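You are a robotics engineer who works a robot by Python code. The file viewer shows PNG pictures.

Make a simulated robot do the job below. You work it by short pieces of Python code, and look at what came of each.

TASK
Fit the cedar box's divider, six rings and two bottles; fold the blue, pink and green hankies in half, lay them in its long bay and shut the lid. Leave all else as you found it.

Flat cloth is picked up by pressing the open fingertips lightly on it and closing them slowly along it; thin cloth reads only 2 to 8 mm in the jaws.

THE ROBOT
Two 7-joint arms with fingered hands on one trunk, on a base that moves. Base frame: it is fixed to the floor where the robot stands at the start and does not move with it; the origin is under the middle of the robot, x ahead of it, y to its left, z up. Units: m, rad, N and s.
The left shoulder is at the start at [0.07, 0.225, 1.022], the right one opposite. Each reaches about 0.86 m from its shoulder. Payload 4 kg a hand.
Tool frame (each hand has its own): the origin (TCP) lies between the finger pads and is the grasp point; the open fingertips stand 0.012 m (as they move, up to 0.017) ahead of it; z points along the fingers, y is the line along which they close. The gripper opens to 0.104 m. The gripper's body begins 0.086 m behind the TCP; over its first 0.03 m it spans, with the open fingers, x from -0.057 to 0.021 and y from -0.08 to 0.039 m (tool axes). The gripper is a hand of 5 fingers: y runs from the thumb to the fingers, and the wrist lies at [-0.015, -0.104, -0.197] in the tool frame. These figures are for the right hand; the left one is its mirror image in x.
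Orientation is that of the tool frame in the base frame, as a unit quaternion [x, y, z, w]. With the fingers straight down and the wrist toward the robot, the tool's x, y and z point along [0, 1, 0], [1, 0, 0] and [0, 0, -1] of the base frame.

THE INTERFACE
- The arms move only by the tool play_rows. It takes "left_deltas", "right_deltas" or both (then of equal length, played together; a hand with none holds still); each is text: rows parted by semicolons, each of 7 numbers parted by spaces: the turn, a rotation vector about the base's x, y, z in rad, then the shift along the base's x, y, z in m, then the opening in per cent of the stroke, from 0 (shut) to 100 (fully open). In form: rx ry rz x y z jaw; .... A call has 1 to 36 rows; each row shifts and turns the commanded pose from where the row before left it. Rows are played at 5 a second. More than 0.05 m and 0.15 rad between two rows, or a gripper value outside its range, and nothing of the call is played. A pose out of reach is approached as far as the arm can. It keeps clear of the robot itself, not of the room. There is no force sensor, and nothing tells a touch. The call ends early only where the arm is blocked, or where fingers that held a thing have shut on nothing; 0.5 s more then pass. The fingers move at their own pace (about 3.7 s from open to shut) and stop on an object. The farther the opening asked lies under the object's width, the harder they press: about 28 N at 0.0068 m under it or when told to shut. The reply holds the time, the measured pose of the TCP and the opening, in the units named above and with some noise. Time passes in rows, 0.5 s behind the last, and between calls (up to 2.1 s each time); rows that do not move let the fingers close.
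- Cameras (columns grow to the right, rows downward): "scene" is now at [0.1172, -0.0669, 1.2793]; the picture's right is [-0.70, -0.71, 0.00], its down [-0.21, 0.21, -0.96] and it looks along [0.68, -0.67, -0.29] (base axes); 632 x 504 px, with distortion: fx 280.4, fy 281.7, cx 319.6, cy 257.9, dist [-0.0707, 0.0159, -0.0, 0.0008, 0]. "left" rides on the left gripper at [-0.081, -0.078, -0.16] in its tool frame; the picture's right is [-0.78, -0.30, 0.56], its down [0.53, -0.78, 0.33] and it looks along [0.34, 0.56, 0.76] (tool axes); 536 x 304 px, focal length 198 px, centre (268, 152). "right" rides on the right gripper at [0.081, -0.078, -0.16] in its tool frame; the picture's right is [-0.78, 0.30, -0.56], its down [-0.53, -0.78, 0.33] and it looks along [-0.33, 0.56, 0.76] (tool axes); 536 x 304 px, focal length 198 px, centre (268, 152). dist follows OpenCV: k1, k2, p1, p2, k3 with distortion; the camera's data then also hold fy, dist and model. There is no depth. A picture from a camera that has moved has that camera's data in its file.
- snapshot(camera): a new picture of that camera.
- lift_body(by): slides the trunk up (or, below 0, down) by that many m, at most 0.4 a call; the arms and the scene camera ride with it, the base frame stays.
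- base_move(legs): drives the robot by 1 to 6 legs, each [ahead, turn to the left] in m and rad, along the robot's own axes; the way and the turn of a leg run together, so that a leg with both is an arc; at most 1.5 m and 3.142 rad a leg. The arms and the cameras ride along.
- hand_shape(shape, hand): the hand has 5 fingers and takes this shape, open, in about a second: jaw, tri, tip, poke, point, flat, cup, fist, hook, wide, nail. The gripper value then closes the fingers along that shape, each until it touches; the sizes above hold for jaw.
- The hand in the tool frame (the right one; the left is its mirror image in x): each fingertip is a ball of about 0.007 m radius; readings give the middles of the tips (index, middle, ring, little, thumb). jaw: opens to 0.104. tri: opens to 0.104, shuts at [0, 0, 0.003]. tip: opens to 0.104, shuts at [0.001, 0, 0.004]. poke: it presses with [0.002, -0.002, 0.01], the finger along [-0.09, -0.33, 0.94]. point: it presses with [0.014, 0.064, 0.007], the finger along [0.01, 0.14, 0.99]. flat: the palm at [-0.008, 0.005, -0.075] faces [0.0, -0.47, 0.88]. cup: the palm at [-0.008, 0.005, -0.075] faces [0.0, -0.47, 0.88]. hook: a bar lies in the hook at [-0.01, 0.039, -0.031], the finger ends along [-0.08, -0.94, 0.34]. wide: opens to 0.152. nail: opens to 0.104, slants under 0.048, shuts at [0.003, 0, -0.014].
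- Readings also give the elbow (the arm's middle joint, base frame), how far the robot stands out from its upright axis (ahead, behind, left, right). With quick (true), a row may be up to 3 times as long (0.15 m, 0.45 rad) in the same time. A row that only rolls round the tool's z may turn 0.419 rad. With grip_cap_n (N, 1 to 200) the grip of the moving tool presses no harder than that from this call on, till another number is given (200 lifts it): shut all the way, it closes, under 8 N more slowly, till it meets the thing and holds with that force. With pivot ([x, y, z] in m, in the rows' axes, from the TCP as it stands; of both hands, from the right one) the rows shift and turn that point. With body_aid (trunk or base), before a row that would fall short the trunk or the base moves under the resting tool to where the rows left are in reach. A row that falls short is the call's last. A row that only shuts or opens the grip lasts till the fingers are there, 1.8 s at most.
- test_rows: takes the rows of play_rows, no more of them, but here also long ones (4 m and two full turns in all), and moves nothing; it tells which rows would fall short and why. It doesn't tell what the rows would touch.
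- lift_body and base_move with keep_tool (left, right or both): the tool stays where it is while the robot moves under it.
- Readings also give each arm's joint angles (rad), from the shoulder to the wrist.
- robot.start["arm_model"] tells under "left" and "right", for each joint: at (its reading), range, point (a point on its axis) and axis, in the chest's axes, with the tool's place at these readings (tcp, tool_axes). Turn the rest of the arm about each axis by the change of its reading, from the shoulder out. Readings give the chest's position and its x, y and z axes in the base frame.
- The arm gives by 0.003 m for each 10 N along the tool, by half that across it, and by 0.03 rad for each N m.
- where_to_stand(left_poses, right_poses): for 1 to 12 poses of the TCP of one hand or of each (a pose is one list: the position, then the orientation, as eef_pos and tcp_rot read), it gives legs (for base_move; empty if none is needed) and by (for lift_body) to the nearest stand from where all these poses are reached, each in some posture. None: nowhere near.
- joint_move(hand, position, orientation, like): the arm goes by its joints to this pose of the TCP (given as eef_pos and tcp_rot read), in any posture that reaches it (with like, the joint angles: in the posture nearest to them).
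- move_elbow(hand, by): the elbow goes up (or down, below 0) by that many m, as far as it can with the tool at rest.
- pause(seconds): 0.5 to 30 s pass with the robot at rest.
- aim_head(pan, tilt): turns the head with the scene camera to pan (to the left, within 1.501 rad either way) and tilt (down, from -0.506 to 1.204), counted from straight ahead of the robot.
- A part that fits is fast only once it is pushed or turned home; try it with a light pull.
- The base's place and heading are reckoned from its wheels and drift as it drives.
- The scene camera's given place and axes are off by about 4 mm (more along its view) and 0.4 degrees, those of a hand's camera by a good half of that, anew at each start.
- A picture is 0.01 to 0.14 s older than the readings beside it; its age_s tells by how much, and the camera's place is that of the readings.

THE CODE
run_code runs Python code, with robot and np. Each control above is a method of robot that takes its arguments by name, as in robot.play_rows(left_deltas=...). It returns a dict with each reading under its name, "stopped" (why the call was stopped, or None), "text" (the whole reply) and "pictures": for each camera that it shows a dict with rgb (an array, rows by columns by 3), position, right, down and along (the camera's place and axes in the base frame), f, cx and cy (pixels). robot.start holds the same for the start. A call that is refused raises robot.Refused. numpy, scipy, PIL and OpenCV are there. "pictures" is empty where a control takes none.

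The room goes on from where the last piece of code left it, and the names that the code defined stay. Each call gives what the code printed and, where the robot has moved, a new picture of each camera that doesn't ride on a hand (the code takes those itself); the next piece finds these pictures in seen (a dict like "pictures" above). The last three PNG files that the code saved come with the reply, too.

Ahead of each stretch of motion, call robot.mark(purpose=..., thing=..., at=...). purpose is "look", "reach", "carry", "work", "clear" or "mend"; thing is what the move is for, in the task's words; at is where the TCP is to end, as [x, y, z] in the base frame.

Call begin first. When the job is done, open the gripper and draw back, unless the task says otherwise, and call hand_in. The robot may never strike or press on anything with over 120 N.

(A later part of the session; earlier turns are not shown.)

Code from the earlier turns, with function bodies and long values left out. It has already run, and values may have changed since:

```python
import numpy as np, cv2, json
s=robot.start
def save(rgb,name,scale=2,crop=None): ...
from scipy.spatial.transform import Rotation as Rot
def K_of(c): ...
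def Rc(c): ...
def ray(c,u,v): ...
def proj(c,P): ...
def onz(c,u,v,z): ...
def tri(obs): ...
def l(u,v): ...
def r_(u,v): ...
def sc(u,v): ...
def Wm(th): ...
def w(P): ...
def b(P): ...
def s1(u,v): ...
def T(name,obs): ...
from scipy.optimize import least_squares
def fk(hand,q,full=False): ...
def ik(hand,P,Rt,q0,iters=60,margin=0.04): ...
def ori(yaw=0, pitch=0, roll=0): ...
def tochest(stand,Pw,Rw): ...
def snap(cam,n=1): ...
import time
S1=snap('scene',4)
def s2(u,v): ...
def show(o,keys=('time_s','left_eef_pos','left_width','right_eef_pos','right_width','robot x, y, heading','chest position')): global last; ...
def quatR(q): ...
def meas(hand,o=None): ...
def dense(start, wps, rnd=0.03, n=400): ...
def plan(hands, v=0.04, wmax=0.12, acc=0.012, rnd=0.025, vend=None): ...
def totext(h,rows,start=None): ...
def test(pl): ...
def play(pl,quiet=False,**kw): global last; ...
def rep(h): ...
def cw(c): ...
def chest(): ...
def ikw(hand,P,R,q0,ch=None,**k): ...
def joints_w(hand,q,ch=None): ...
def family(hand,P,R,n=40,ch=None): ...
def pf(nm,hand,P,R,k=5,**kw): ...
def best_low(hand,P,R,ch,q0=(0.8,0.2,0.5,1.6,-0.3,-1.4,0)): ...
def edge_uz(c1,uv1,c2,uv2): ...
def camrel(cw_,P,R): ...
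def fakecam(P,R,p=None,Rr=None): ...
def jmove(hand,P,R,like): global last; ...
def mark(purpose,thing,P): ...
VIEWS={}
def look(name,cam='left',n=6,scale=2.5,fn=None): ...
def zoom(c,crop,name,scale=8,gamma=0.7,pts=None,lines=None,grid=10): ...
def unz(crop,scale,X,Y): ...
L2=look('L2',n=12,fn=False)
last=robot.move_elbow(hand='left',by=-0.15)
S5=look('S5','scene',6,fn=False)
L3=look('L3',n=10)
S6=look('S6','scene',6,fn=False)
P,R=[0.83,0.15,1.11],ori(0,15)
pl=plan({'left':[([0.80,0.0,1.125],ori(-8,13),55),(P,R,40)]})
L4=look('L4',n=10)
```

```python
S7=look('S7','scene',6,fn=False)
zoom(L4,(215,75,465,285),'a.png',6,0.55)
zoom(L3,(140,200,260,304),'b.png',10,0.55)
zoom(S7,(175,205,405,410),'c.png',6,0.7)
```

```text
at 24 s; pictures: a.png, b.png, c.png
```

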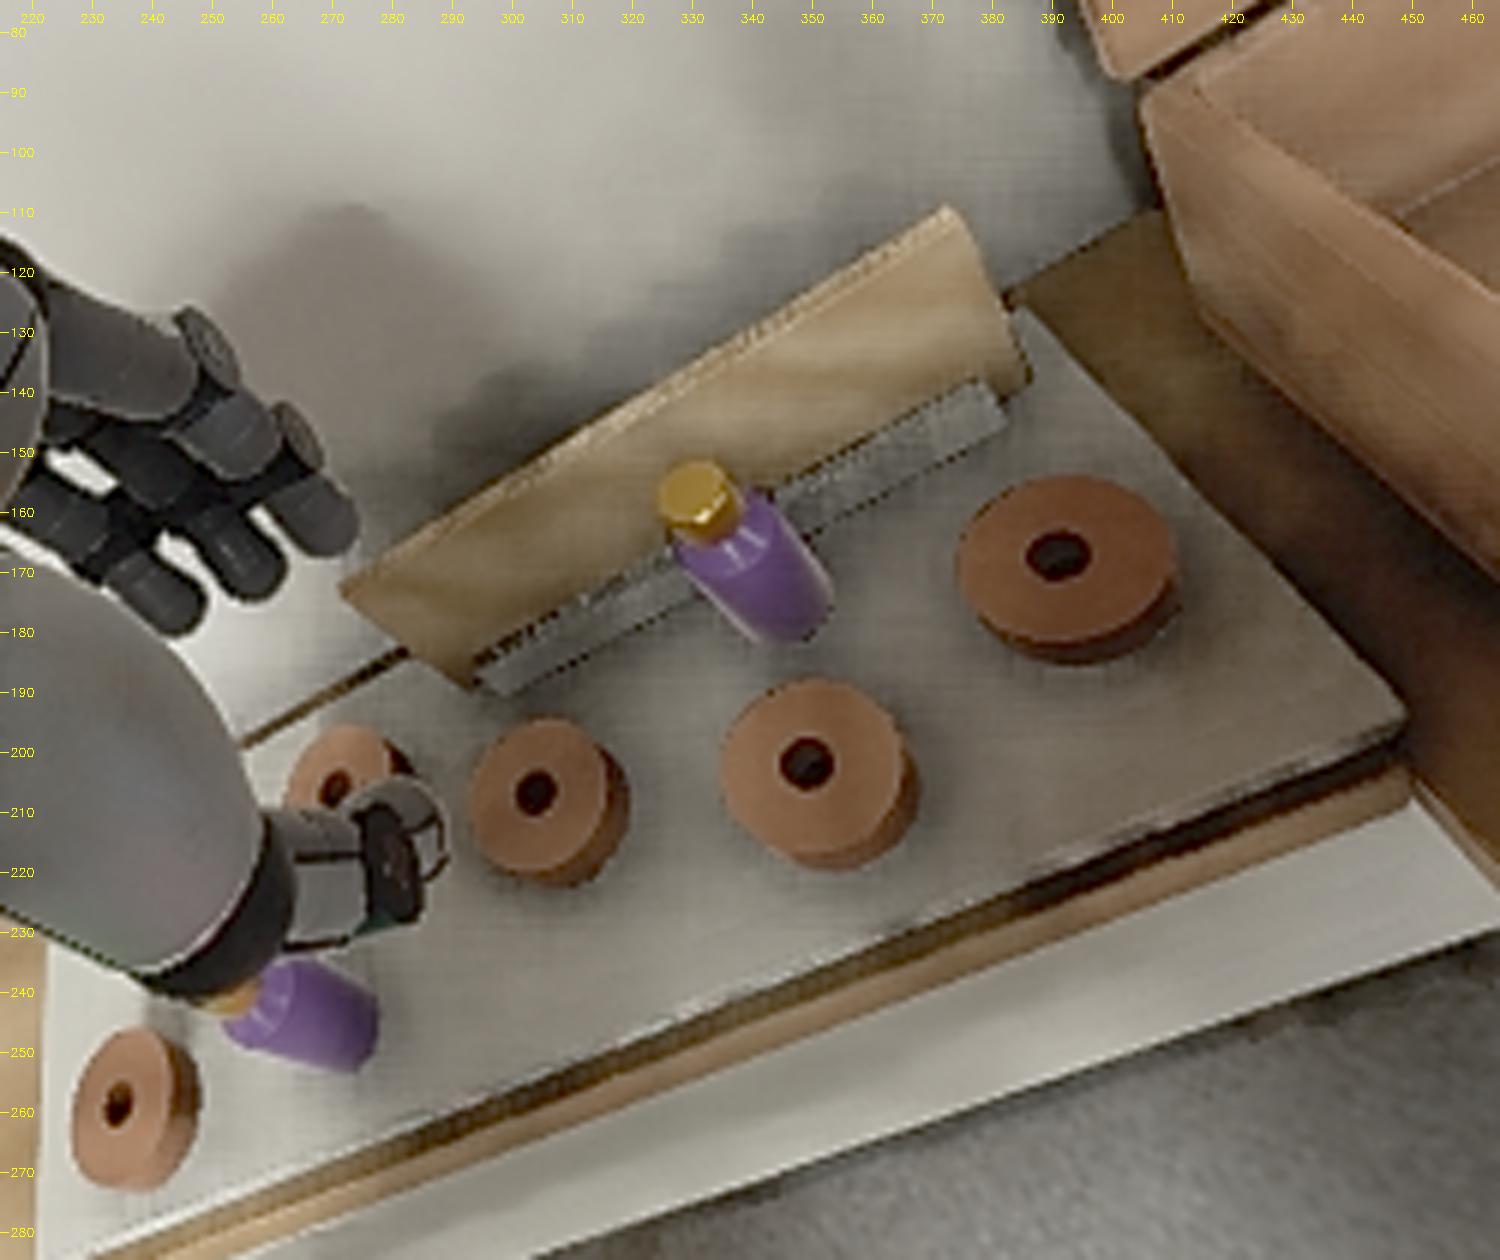

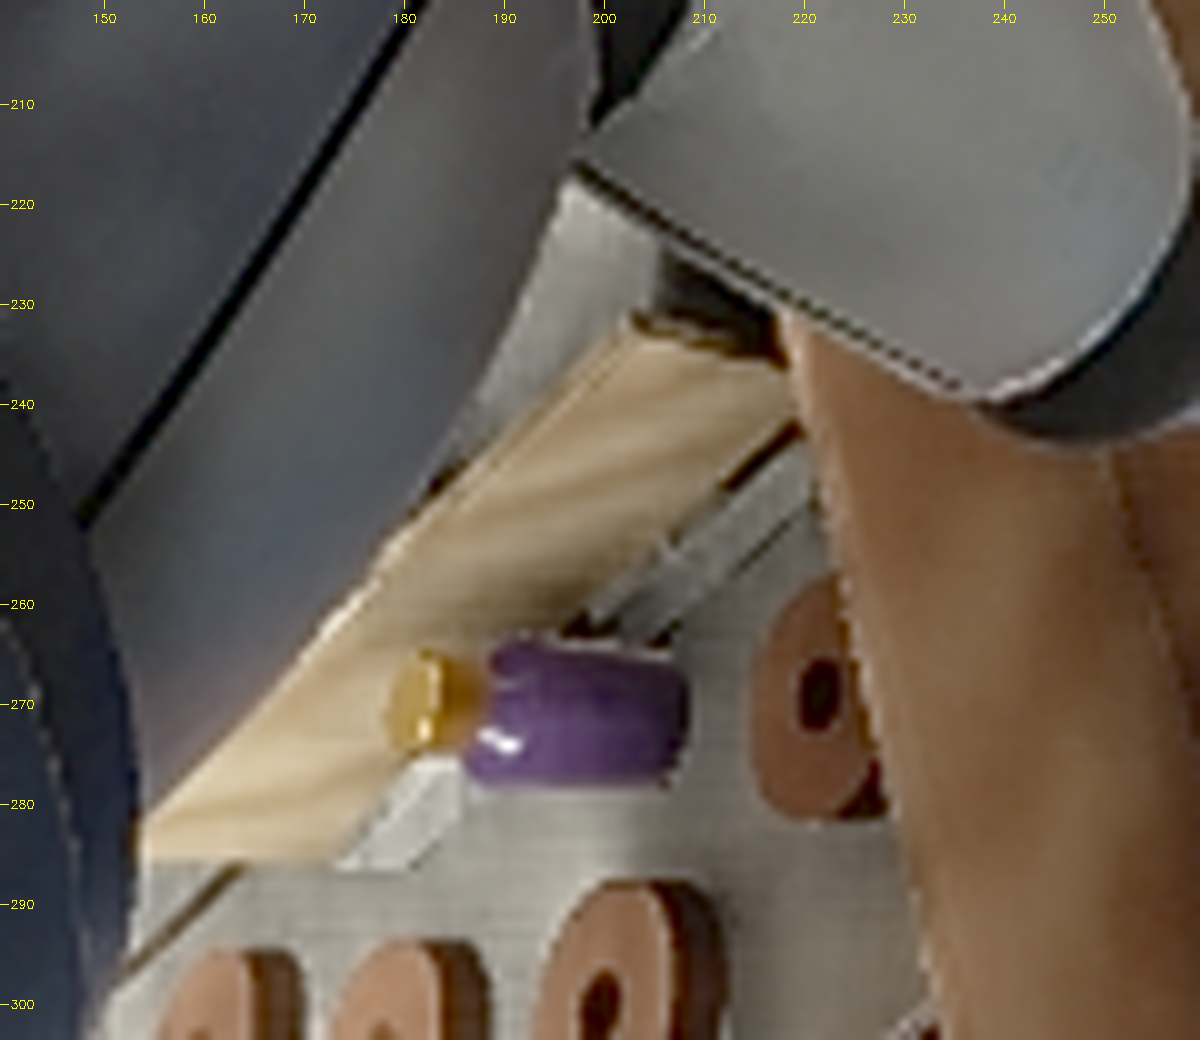

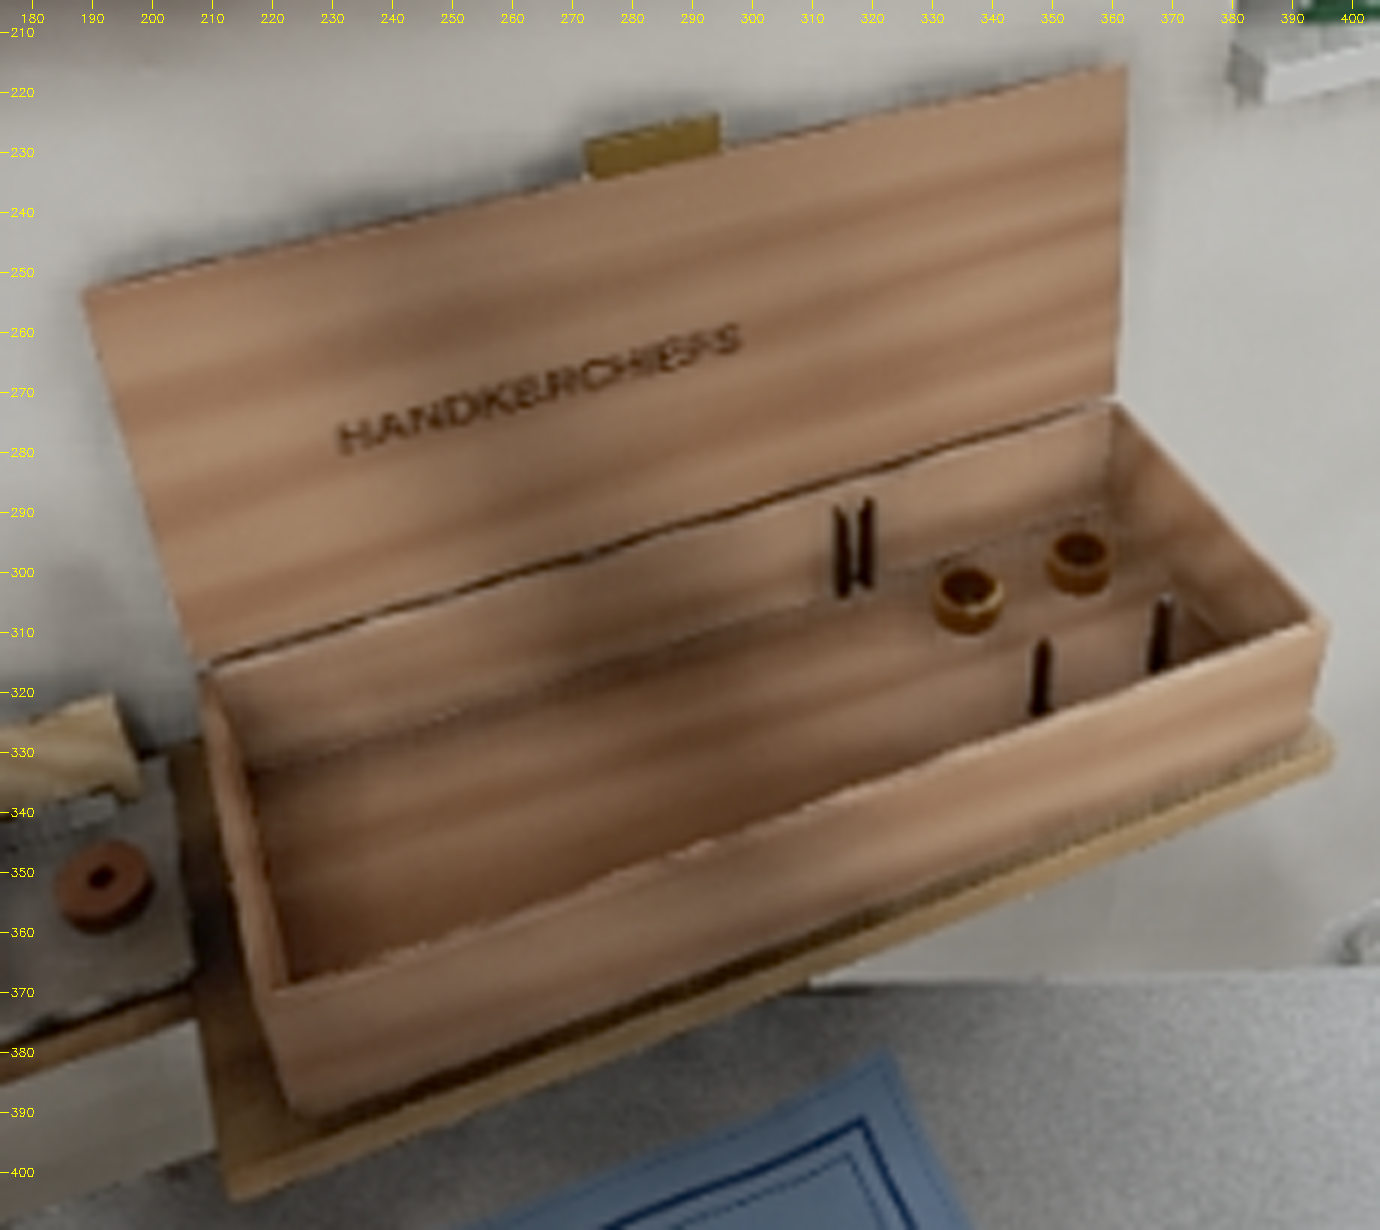

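```python
PAR={};PRI={}
def par(n,v,sd=1.0): PAR[n]=v;PRI[n]=(v,sd)
for cn,sp,sr in (('left',0.002,0.004),('right',0.002,0.004),('scene',0.005,0.007)):
    for k in 'xyz': par(cn+'_t'+k,0,sp);par(cn+'_r'+k,0,sr)
for n,v in dict(psi=-0.02,ub=0.895,uf=0.73,vl=-0.015,vr=-0.46,t=0.006,zf=0.985,zr=1.05,us=0.85,vs1=-0.36,vs2=-0.424,zs=1.0,up=0.773,vp1=-0.358,vp2=-0.423,zp=1.025,vsl=-0.317,hs=0.006,zsl=1.035,
   zt=0.98,zring=0.992,zcap=1.035,du=0.925,dv=0.11,dL=0.16,dz=1.045,dpsi=-0.02,uw=0.945,zsh=0.975).items(): par(n,v)
for i,(u_,v_) in enumerate([(0.851,0.33),(0.914,0.306),(0.911,0.2425),(0.881,0.183),(0.857,0.1185),(0.876,0.052)]): par(f'r{i+1}u',u_);par(f'r{i+1}v',v_)
for i,(u_,v_) in enumerate([(0.8525,0.259),(0.905,0.106)]): par(f'b{i+1}u',u_);par(f'b{i+1}v',v_)
PIV=np.array([0.81,-0.32,0])
def B(p,u,v,z): return PIV+Wm(p['psi'])@(np.array([u,v,z])-PIV)
def Dv(p,a,dn,z): return np.array([p['du'],p['dv'],z])+Wm(p['dpsi'])@np.array([dn,a*p['dL']/2,0])
def corr(c,p=None):
    p=p or PAR;n=c['cam'];M=Rc(c).T
    c2=dict(c);c2['position']=c['position']+M@np.array([p[n+'_t'+k] for k in 'xyz'])
    M=M@Rot.from_rotvec([p[n+'_r'+k] for k in 'xyz']).as_matrix();c2['right'],c2['down'],c2['along']=M.T
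    return c2
OBS=[]
def ob(view,crop,scale,expr,XY,sd=0.4):
    OBS.append((view,'p',compile(expr,'e','eval'),np.array(unz(crop,scale,*XY)),sd,expr))
def obl(view,crop,scale,expr,XYs,sd=0.4):
    for XY in XYs: OBS.append((view,'l',compile(expr,'e','eval'),np.array(unz(crop,scale,*XY)),sd,expr))
def env(p):
    e=dict(p);e['B']=lambda u,v,z:B(p,u,v,z);e['D']=lambda a,dn,z:Dv(p,a,dn,z);e['np']=np;e['VIEWS']=VIEWS;e['Rot']=Rot
    return e
def resid(p,detail=False):
    e=env(p);cs={};r=[];det=[]
    for v,k,ex,uv,sd,txt in OBS:
        if v not in cs: cs[v]=corr(VIEWS[v],p)
        X=eval(ex,e)
        if k=='p': d=proj(cs[v],X)[0]-uv
        else:
            o_,r1=ray(cs[v],*uv);n=np.cross(np.array(X[0])-o_,np.array(X[1])-o_);n/=np.linalg.norm(n)
            d=np.array([n@r1*cs[v]['f']/(r1@cs[v]['along'])])
        r.extend(d/sd);det.append((v,txt,np.round(d,1)))
    return det if detail else np.array(r)
def fit(showall=False,thr=1.0,free=None):
    names=free or list(PAR)
    def f(x):
        p=dict(PAR);p.update(zip(names,x))
        return np.r_[resid(p),[(p[n]-PRI[n][0])/PRI[n][1] for n in names]]
    r=least_squares(f,[PAR[n] for n in names],x_scale=1e-3,loss='soft_l1',f_scale=2.0,diff_step=None,max_nfev=25)
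    PAR.update(zip(names,r.x));sd=np.sqrt(np.diag(np.linalg.inv(r.jac.T@r.jac)))
    print('rms',np.sqrt(np.mean(resid(PAR)**2)))
    print('  '.join(f'{n}={PAR[n]:.4f}±{s_*1000:.1f}' for n,s_ in zip(names,sd)))
    for v,t,d in resid(PAR,True):
        if showall or np.abs(d).max()>thr: print(v,t,d)
a=('L2',(250,55),7)
ob(*a,'B(ub,vr,zf)',(550,255),0.6);ob(*a,'B(ub+t,vr-t,zr)',(468,68),0.8);ob(*a,'B(uf,vr,zr)',(1172,400),0.6);ob(*a,'B(uf-t,vr-t,zr)',(1245,377),0.8)
ob(*a,'B(us,vs2,zs)',(549,395),.3);ob(*a,'B(us,vs1,zs)',(377,594),.3);ob(*a,'B(up,vp2,zf)',(806,568));ob(*a,'B(up,vp2,zp)',(762,480));ob(*a,'B(up,vp1,zf)',(611,784));ob(*a,'B(up,vp1,zp)',(543,724))
ob(*a,'B(uf+.003,vsl-hs-.001,zsl)',(575,1003),.8);ob(*a,'B(uf+.003,vsl+hs+.001,zsl)',(515,1066),.8)
ob(*a,'B(ub-.003,vsl-hs-.001,zsl)',(121,565),.6);ob(*a,'B(ub-.003,vsl-hs,zf)',(232,648),.6);ob(*a,'B(ub-.003,vsl+hs,zf)',(200,686),.6)
obl(*a,'B(ub,vr,zf),B(ub,vl,zf)',[(0,905),(300,552)]);obl(*a,'B(uf,vr,zr),B(uf,vl,zr)',[(440,1185),(800,778),(1150,418)]);obl(*a,'B(uf,vr-t,zr),B(ub,vr-t,zr)',[(700,160),(1200,360)])
a=('L3',(340,0),7)
ob(*a,'B(ub,vr,zf)',(699,333));ob(*a,'B(ub+t,vr-t,zr)',(688,43),0.8)
ob(*a,'B(us,vs2,zs)',(739,453),.3);ob(*a,'B(us,vs1,zs)',(475,694),.3);ob(*a,'B(up,vp2,zf)',(1190,632));ob(*a,'B(up,vp2,zp)',(1252,415));ob(*a,'B(up,vp1,zf)',(858,908));ob(*a,'B(up,vp1,zp)',(869,738))
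ob(*a,'B(uf+.003,vsl-hs-.001,zsl)',(1043,1040),.8);ob(*a,'B(uf+.003,vsl+hs+.001,zsl)',(925,1128),.8)
ob(*a,'B(ub-.003,vsl-hs-.001,zsl)',(145,634),.6);ob(*a,'B(ub-.003,vsl+hs+.001,zsl)',(80,692),.6);ob(*a,'B(ub-.003,vsl-hs,zf)',(214,800),.6);ob(*a,'B(ub-.003,vsl+hs,zf)',(166,840),.6)
obl(*a,'B(ub,vr,zf),B(ub,vl,zf)',[(0,977),(400,607)]);obl(*a,'B(uf,vr,zr),B(uf,vl,zr)',[(775,1295),(1100,1040),(1372,830)]);obl(*a,'B(uf,vr-t,zr),B(ub,vr-t,zr)',[(900,43),(1370,43)])
a=('L3',(140,200),10)
ob(*a,'(r6u,r6v,zring)',(819,694));ob(*a,'(b2u,b2v,zcap)',(412,704),.5);ob(*a,'D(-1,0,dz)',(635,322),.6);obl(*a,'B(uf,vl+t,zr),B(ub,vl+t,zr)',[(790,370),(930,1010)],.6)
obl(*a,'D(-1,.002,dz),D(1,.002,dz)',[(140,820),(400,535)],.6)
a=('L4',(215,75),6)
ob(*a,'(r6u,r6v,zring)',(1058,556),.3);ob(*a,'(r5u,r5v,zring)',(807,763),.3);ob(*a,'(r4u,r4v,zring)',(536,792),.3);ob(*a,'(r3u,r3v,zring)',(336,789),.6);ob(*a,'(r1u,r1v,zring)',(118,1104),.3)
ob(*a,'(b2u,b2v,zcap)',(693,493));ob(*a,'D(-1,0,dz)',(953,210),.5);ob(*a,'D(1,0,dz)',(342,591),.5);ob(*a,'D(-1,-.002,zt)',(1034,374),.6);ob(*a,'D(1,-.002,zt)',(470,690),.6)
ob(*a,'B(ub+t,vl+t,zr)',(1140,103),.8);obl(*a,'B(ub,vr,zf),B(ub,vl,zf)',[(1400,215),(1500,158)]);obl(*a,'B(uf,vl,zr),B(ub,vl,zr)',[(1400,222),(1500,300)],.8)
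obl(*a,'B(uw,0,zsh),B(uw,.3,zsh)',[(1015,290),(1150,212)],.6)
obl(*a,'B(uf,vl+t,zsh),B(ub,vl+t,zsh)',[(1205,315),(1500,585)],.8)
a=('S5',(15,310),7)
for i,XY in enumerate([(371,617),(497,440),(686,385),(858,397),(1049,387),(1238,288)]): ob(*a,f'(r{i+1}u,r{i+1}v,zring)',XY,.3)
ob(*a,'(b1u,b1v,zcap)',(552,467));ob(*a,'(b2u,b2v,zcap)',(1043,200));ob(*a,'D(-1,0,dz)',(1247,76),.5);ob(*a,'D(1,0,dz)',(768,216),.5)
ob(*a,'(b1u,b1v,zt)',(625,556),.8);ob(*a,'(b2u,b2v,zt)',(1085,296),.8)
a=('S6',(300,260),12)
ob(*a,'B(us,vs2,zs)',(659,440),.3);ob(*a,'B(us,vs1,zs)',(436,515),.3);ob(*a,'B(up,vp2,zp)',(829,535));ob(*a,'B(up,vp1,zp)',(587,622));ob(*a,'B(ub-.003,vsl-hs,zf)',(232,515));ob(*a,'B(ub-.003,vsl+hs,zf)',(186,532));ob(*a,'B(uf,vr,zr)',(1120,572));
a=('S4',(300,235),12)
ob(*a,'B(us,vs2,zs)',(688,421),.3);ob(*a,'B(up,vp2,zp)',(876,503));ob(*a,'B(up,vp1,zp)',(617,580));ob(*a,'B(uf,vr,zr)',(1192,529));
a=('S7',(175,205),6)
ob(*a,'B(uf,vl,zr)',(290,983));ob(*a,'B(uf,vr,zr)',(1308,615));ob(*a,'B(ub+t,vl+t,zr)',(200,675),.6);ob(*a,'B(ub+t,vr-t,zr)',(1117,398),.6);ob(*a,'(r6u,r6v,zring)',(101,877))
PRI['t']=(0.006,0.002)
t0=time.time();fit();print(time.time()-t0)
```

```text
rms 0.913972505030315
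left_tx=0.0005±1.8  left_rx=-0.0082±2.6  left_ty=-0.0003±1.8  left_ry=-0.0028±2.9  left_tz=-0.0023±1.6  left_rz=0.0011±1.8  right_tx=-0.0000±2.0  right_rx=0.0000±4.0  right_ty=0.0000±2.0  right_ry=-0.0000±4.0  right_tz=-0.0000±2.0  right_rz=-0.0000±4.0  scene_tx=-0.0054±3.0  scene_rx=0.0006±3.5  scene_ty=-0.0023±2.9  scene_ry=0.0095±3.7  scene_tz=0.0117±1.5  scene_rz=-0.0009±1.7  psi=-0.0121±2.2  ub=0.8909±2.2  uf=0.7271±1.9  vl=-0.0194±2.1  vr=-0.4637±2.2  t=0.0070±0.4  zf=0.9877±1.8  zr=1.0502±1.7  us=0.8503±2.2  vs1=-0.3607±2.2  vs2=-0.4245±2.3  zs=1.0048±1.9  up=0.7786±2.1  vp1=-0.3604±2.2  vp2=-0.4244±2.2  zp=1.0340±1.8  vsl=-0.3163±2.1  hs=0.0071±0.3  zsl=1.0460±1.8  zt=0.9902±2.3  zring=0.9996±1.9  zcap=1.0412±2.1  du=0.9053±2.5  dv=0.1020±2.2  dL=0.1592±1.0  dz=1.0479±2.0  dpsi=-0.0055±6.2  uw=0.9327±3.7  zsh=0.9785±3.4  r1u=0.8359±2.4  r1v=0.3091±2.3  r2u=0.8919±2.7  r2v=0.2827±2.4  r3u=0.8901±2.6  r3v=0.2246±2.3  r4u=0.8607±2.3  r4v=0.1681±2.1  r5u=0.8375±2.2  r5v=0.1072±2.0  r6u=0.8537±2.2  r6v=0.0435±2.1  b1u=0.8333±2.7  b1v=0.2407±2.3  b2u=0.8816±2.4  b2v=0.0958±2.1
L2 B(ub,vr,zf) [ 1.1 -1.1]
L2 B(uf+.003,vsl+hs+.001,zsl) [0.5 1.4]
L3 B(uf+.003,vsl-hs-.001,zsl) [2.3 0.7]
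L3 B(uf+.003,vsl+hs+.001,zsl) [2.8 0.9]
L3 D(-1,.002,dz),D(1,.002,dz) [-2.]
S7 B(uf,vl,zr) [-1.5  0.9]
6.313816785812378
at 24 s; pictures: none, as the robot has not moved
```

```python
def intool(c):
    c=corr(c);P,R=c['tool'];d=dict(c);d['position']=R.T@(c['position']-P)
    for k in ('right','down','along'): d[k]=R.T@c[k]
    return d
def onplane(c,uv,n,d):
    o,r=ray(c,*uv);n=np.array(n,float);return o+r*(d-n@o)/(n@r)
T4=intool(L4)
print(last['left_fingertips'])
f=zoom(T4,(190,100,310,250),'a.png',8,0.5,pts=last['left_fingertips'])
for nm,XY,x in [('PIP disc',(208,345),-0.008),('PIP back',(222,315),-0.008),('DIP disc',(297,432),-0.007),('DIP back',(312,412),-.007),('tip',(322,520),-0.006),('tip back',(355,500),-.006),('thumb tip',(400,820),0),('thumb IP',(392,880),-0.009),('thumb MP',(240,910),-0.01)]:
    print(nm,onplane(T4,unz((215,75),6,*XY),[1,0,0],x))
for v in ('L2','L3'):
    print(v,VIEWS[v]['tool'][0])
zoom(intool(L2),(190,100,310,270),'b.png',6,0.5,pts=s['left_fingertips'])
zoom(s['pictures']['scene'],(375,0,520,150),'c.png',7,0.6)
```

```text
[[-0.0061, 0.0288, 0.0037], [0.0112, 0.0275, 0.0041], [0.0269, 0.0281, -0.0001], [0.0435, 0.0299, -0.0124], [-0.0002, -0.0283, 0.0016]]
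PIP disc [-0.008   0.0578 -0.0195]
PIP back [-0.008   0.0706 -0.0103]
DIP disc [-0.007   0.0497  0.0051]
DIP back [-0.007   0.0595  0.0152]
tip [-0.006   0.0295  0.0042]
tip back [-0.006   0.0407  0.0217]
thumb tip [ 0.     -0.0241  0.0059]
thumb IP [-0.009  -0.0392 -0.0203]
thumb MP [-0.01   -0.0451 -0.0563]
L2 [ 0.7504 -0.2996  1.1396]
L3 [ 0.7999 -0.1596  1.1299]
at 24 s; pictures: a.png, b.png, c.png
```

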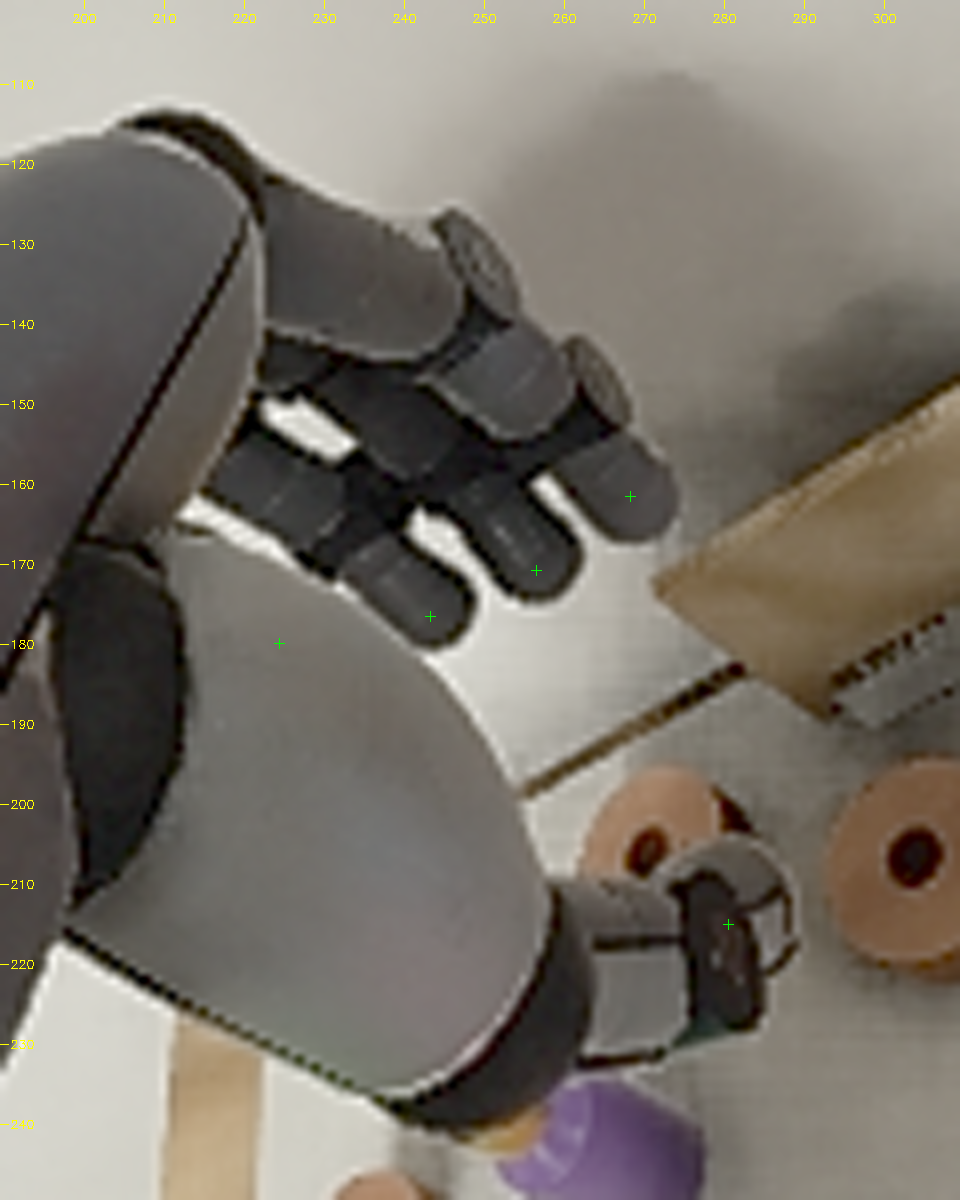

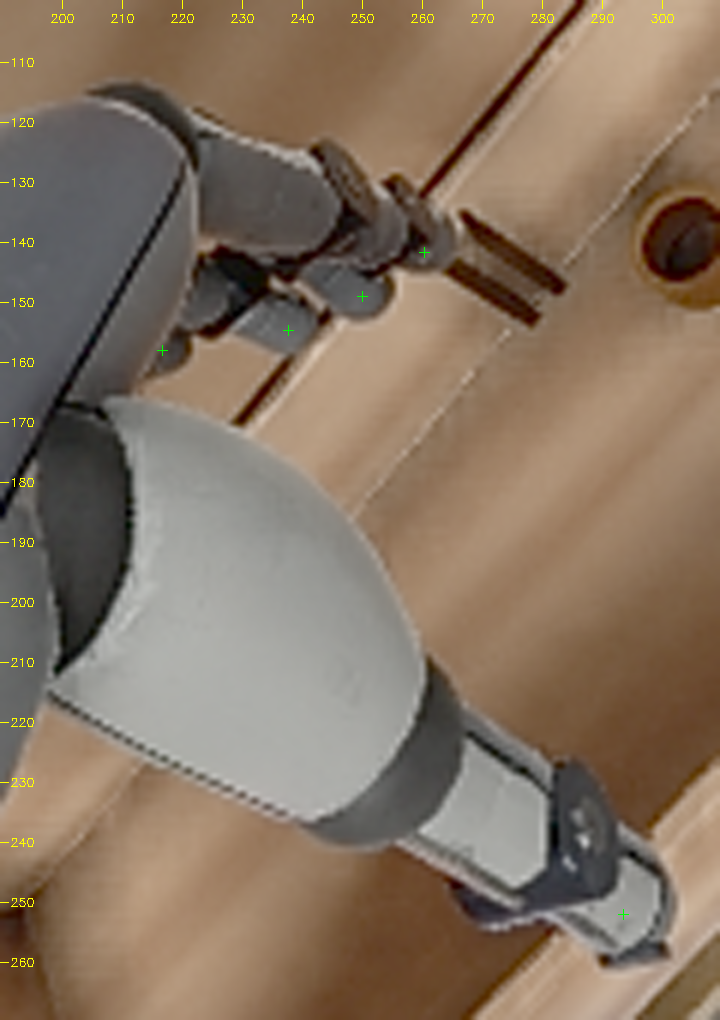

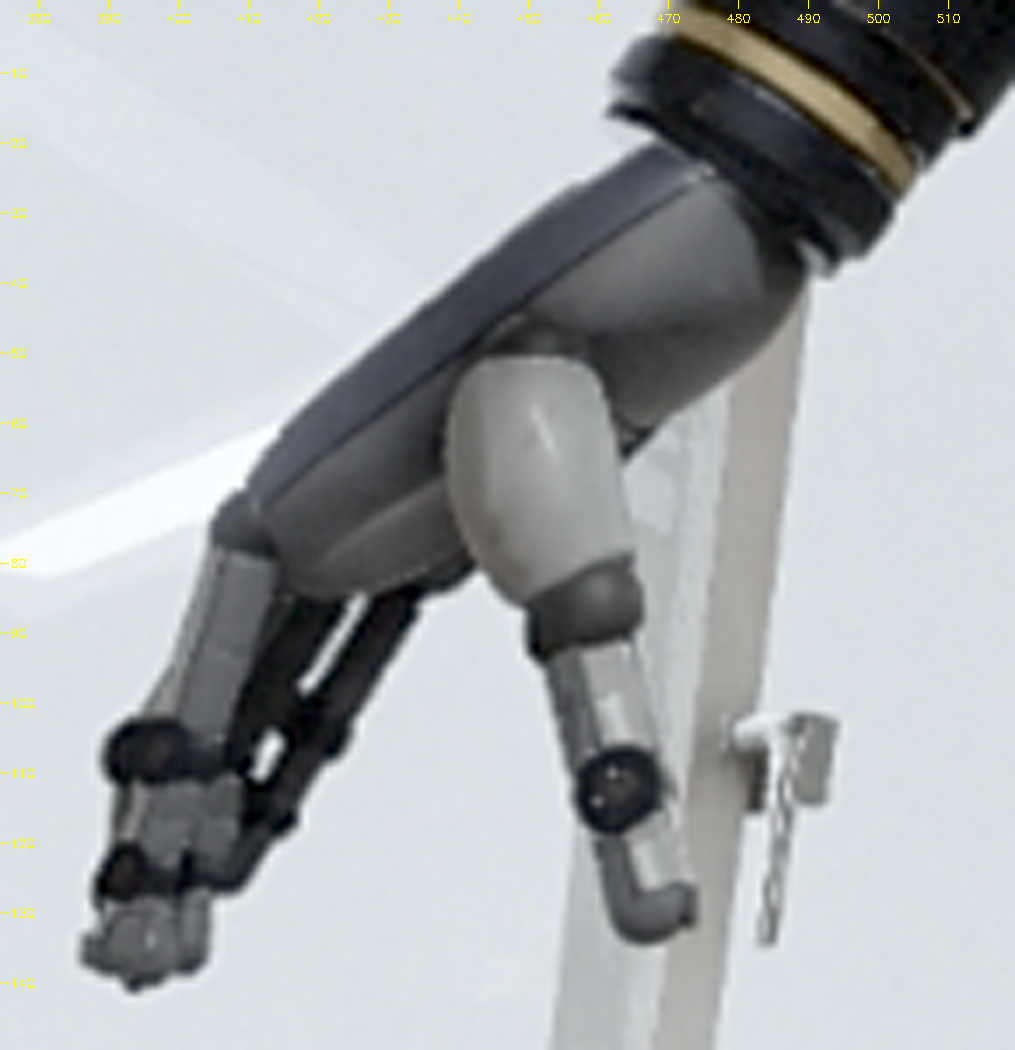

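```python
zoom(L4,(195,215,275,304),'a.png',10,0.6)
zoom(L4,(240,95,400,205),'b.png',9,0.55)
zoom(S1,(262,195,300,232),'c.png',20,0.7)
```

```text
at 24 s; pictures: a.png, b.png, c.png
```

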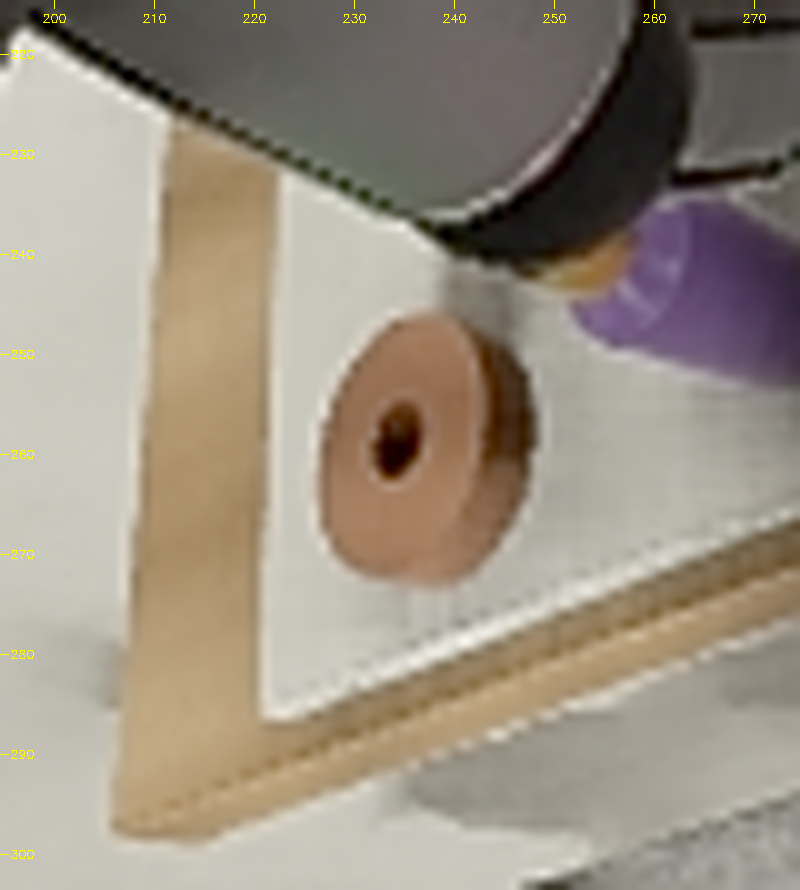

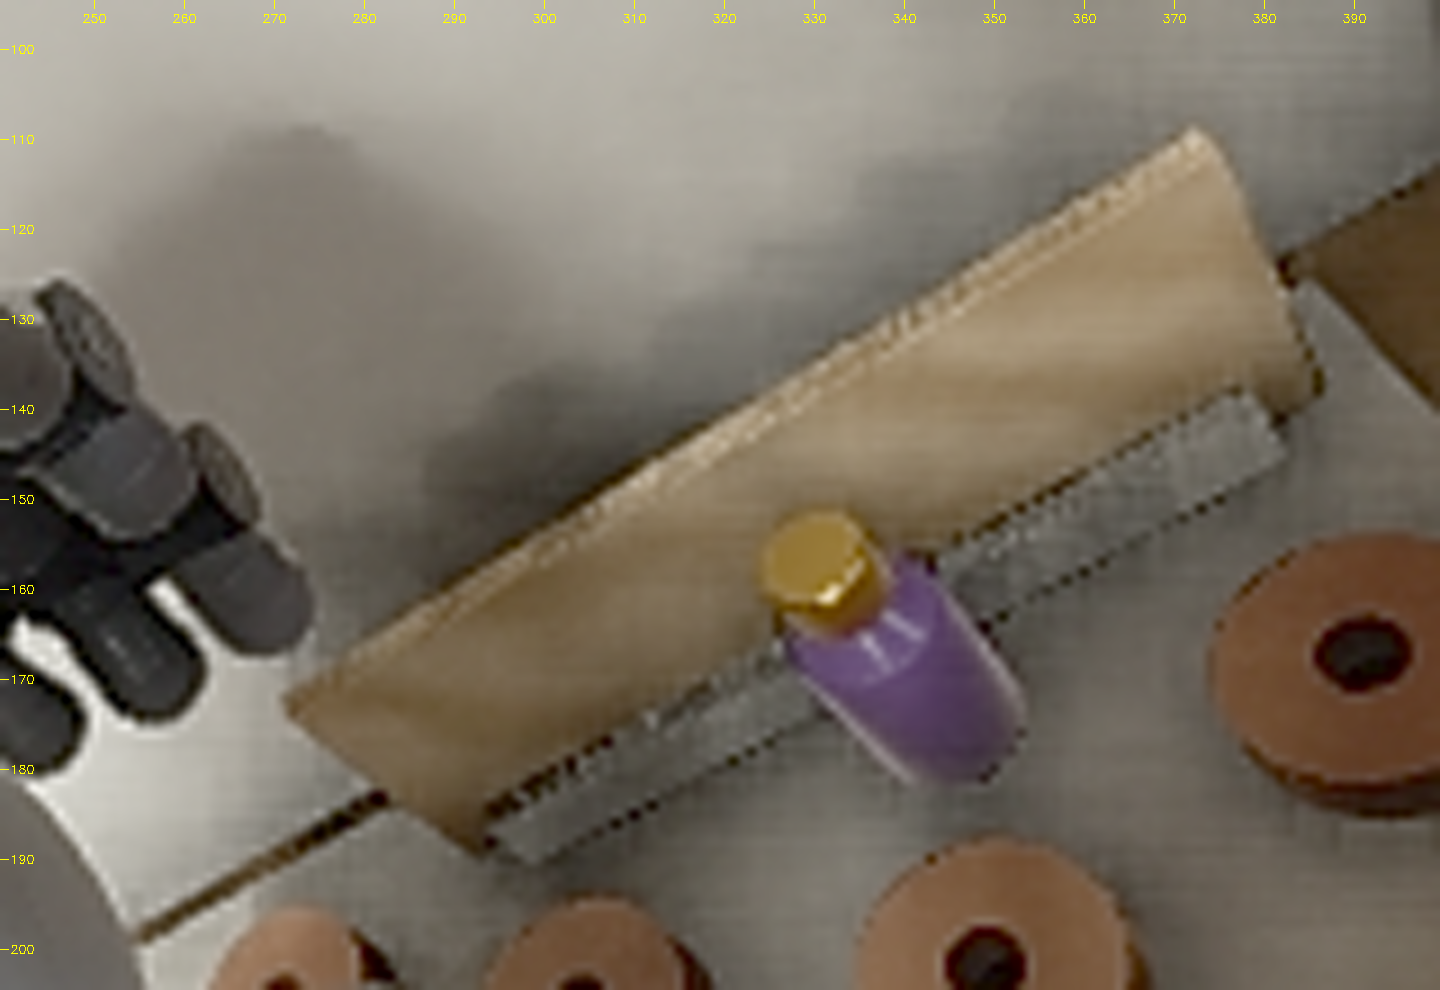

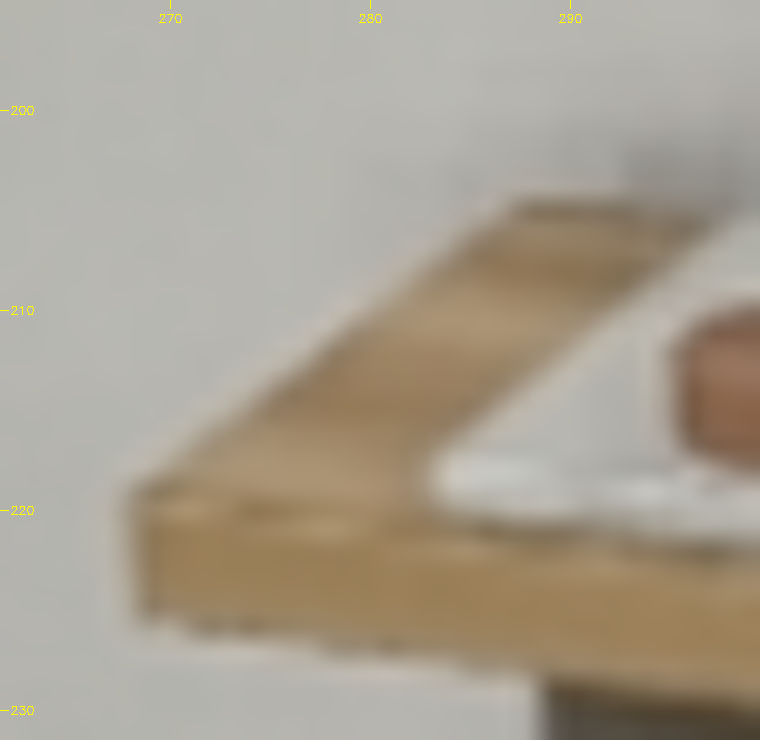

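```python
for n,v in dict(shu=0.795,shv=0.38,tru=0.80,trv=0.345,trv2=0.017).items(): par(n,v)
a=('L4',(195,215),10);ob(*a,'B(shu,shv,zsh)',(112,825));ob(*a,'B(tru,trv,zt)',(263,718),.6)
a=('S5',(15,310),7);ob(*a,'B(shu,shv,zsh)',(28,862));ob(*a,'B(tru,trv,zt)',(203,773),.6);ob(*a,'B(uw,shv,zsh)',(185,470));obl(*a,'B(uw,0,zsh),B(uw,.3,zsh)',[(305,438),(800,288)],.6)
a=('L4',(240,95),9);obl(*a,'B(uw,0,zsh),B(uw,.3,zsh)',[(132,932),(378,787)],.5)
def tipobs(view,crop,scale,tip,XY,sd=0.6):
    P,R=VIEWS[view]['tool'];X=P+R@np.array(tip);ob(view,crop,scale,str(tuple(float(x) for x in X)),XY,sd)
for tp,XY in zip(last['left_fingertips'],[(630,493),(535,568),(430,613)]): tipobs('L4',(190,100),8,tp,XY)
fit()
def circ(c,r,n=40):
    a=np.linspace(0,2*np.pi,n);return np.array(c)+np.stack([r*np.cos(a),r*np.sin(a),0*a],1)
p=PAR
def boxlines(P0,ax,ay,az):
    P0,ax,ay,az=map(np.array,(P0,ax,ay,az));L=[]
    for a,bb,cc in ((ax,ay,az),(ay,az,ax),(az,ax,ay)):
        for i in (0,1):
            for j in (0,1): L.append([P0+i*bb+j*cc,P0+i*bb+j*cc+a])
    return L
L=boxlines(Dv(p,-1,-.002,p['zt']),Dv(p,1,0,0)-Dv(p,-1,0,0),[0.004,0,0],[0,0,p['dz']-p['zt']])
for i in range(1,7):
    L+= [circ([p[f'r{i}u'],p[f'r{i}v'],p['zring']],0.018),circ([p[f'r{i}u'],p[f'r{i}v'],p['zring']],0.005),circ([p[f'r{i}u'],p[f'r{i}v'],p['zt']],0.018)]
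for i in (1,2): L+=[circ([p[f'b{i}u'],p[f'b{i}v'],p['zcap']],0.006),circ([p[f'b{i}u'],p[f'b{i}v'],p['zt']],0.01),circ([p[f'b{i}u'],p[f'b{i}v'],p['zcap']-.016],0.01)]
zoom(corr(L4),(215,95,425,285),'a.png',7,0.55,lines=L)
print(B(p,p['uw'],0.1,p['zsh']))
```

```text
rms 0.8946544066894604
left_tx=0.0004±0.6  left_rx=-0.0082±2.2  left_ty=0.0001±0.6  left_ry=-0.0026±2.5  left_tz=-0.0022±1.5  left_rz=0.0006±1.3  right_tx=-0.0000±2.0  right_rx=-0.0000±4.0  right_ty=-0.0000±2.0  right_ry=0.0000±4.0  right_tz=0.0000±2.0  right_rz=0.0000±4.0  scene_tx=-0.0046±2.5  scene_rx=0.0002±3.3  scene_ty=-0.0023±2.5  scene_ry=0.0085±3.0  scene_tz=0.0120±1.4  scene_rz=-0.0008±1.2  psi=-0.0128±1.3  ub=0.8907±1.3  uf=0.7270±1.1  vl=-0.0191±0.9  vr=-0.4634±0.7  t=0.0071±0.4  zf=0.9875±1.4  zr=1.0501±1.3  us=0.8501±1.3  vs1=-0.3604±0.7  vs2=-0.4242±0.8  zs=1.0047±1.5  up=0.7786±1.2  vp1=-0.3602±0.6  vp2=-0.4243±0.7  zp=1.0338±1.4  vsl=-0.3160±0.7  hs=0.0071±0.3  zsl=1.0458±1.4  zt=0.9892±1.9  zring=0.9994±1.5  zcap=1.0408±1.7  du=0.9055±1.7  dv=0.1023±0.9  dL=0.1595±0.9  dz=1.0473±1.6  dpsi=-0.0057±5.9  uw=0.9322±2.1  zsh=0.9796±2.1  r1u=0.8357±1.5  r1v=0.3093±1.4  r2u=0.8918±1.9  r2v=0.2830±1.5  r3u=0.8899±1.7  r3v=0.2248±1.3  r4u=0.8606±1.5  r4v=0.1682±1.0  r5u=0.8373±1.4  r5v=0.1073±0.9  r6u=0.8536±1.4  r6v=0.0437±0.8  b1u=0.8334±2.0  b1v=0.2411±1.4  b2u=0.8816±1.7  b2v=0.0961±0.9  shu=0.7967±1.6  shv=0.3972±2.1  tru=0.8001±1.7  trv=0.3511±1.9  trv2=0.0170±1000.0
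L2 B(ub,vr,zf) [ 1.2 -1. ]
L2 B(uf+.003,vsl+hs+.001,zsl) [0.4 1.4]
L2 B(uf,vr,zr),B(uf,vl,zr) [-1.1]
L3 B(uf+.003,vsl-hs-.001,zsl) [2.2 0.8]
L3 B(uf+.003,vsl+hs+.001,zsl) [2.7 1. ]
L3 D(-1,.002,dz),D(1,.002,dz) [-2.1]
S7 B(uf,vl,zr) [-1.7  0.8]
[0.9375 0.0984 0.9796]
at 24 s; pictures: a.png
```

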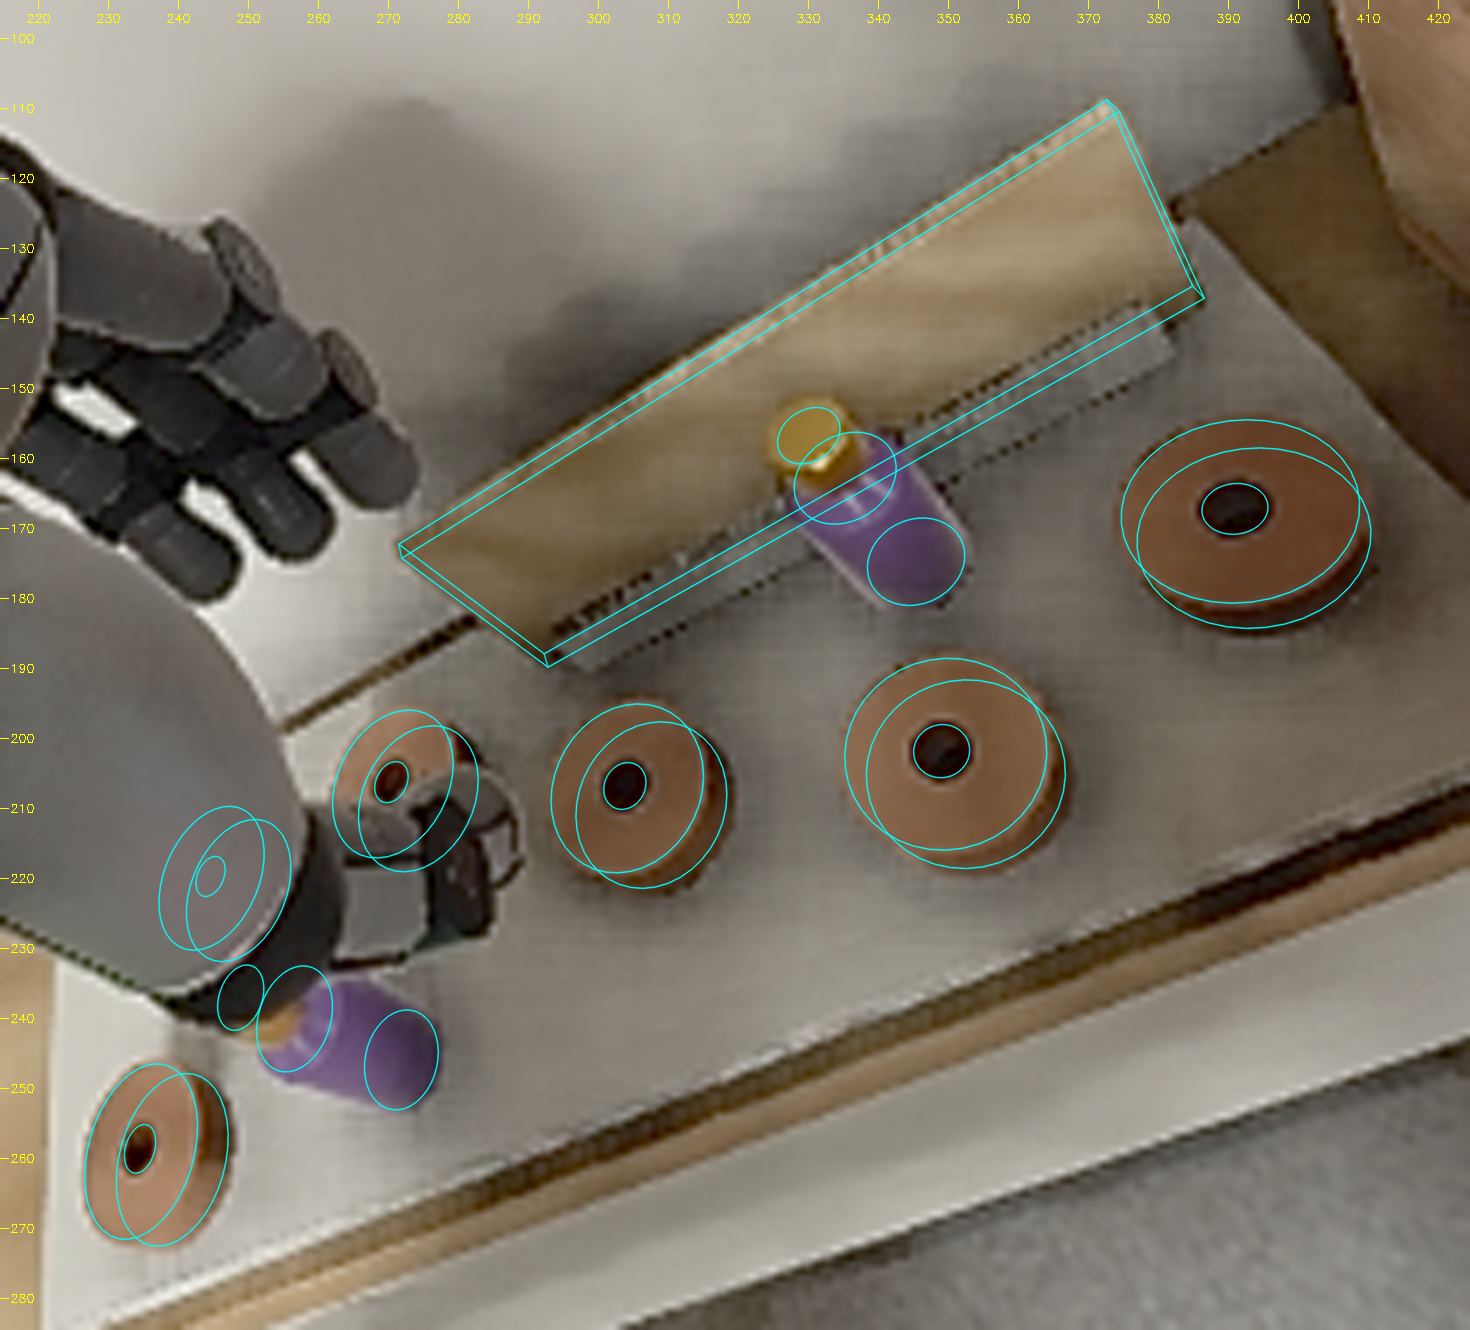

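```python
Rg=ori(-0.6,28)
pl=plan({'left':[([0.875,0.125,1.095],ori(-0.6,26),17),([0.9015,0.121,1.068],Rg,17)]},v=0.025,acc=0.008,rnd=0.012);o=test(pl)
mark('reach','divider',[0.9025,0.121,1.029])
play(pl)
L5=look('L5',n=8,fn=False)
print(last['left_fingertips'])
zoom(corr(L5),(190,90,400,280),'a.png',6,0.55,lines=L[:12])
S8=look('S8','scene',4,fn=False);zoom(S8,(40,270,220,420),'b.png',7,0.6)
```

```text
7 rows: every row is in reach
left fingertips at the last pose, as now bent (base frame): [[0.918, -0.178, 1.078], [0.923, -0.161, 1.078], [0.927, -0.146, 1.081], [0.928, -0.129, 1.093], [0.872, -0.156, 1.053]]
t=26.2 left: P [0.9017 0.1211 1.0676] err mm [ 0.2  0.1 -0.4] rot err deg [-0.1  0.1  0.2] w 0.0156 elbow [0.463 0.247 1.051] q [-0.304, 0.319, 0.78, 2.164, 0.061, -1.052, 0.433] chest z 1.3505
[[-0.0067, 0.0157, 0.004], [0.0111, 0.0162, 0.0041], [0.0273, 0.0159, 0.0002], [0.0431, 0.0182, -0.0124], [-0.0006, -0.0163, 0.0027]]
at 26 s; pictures: scene, a.png, b.png
```

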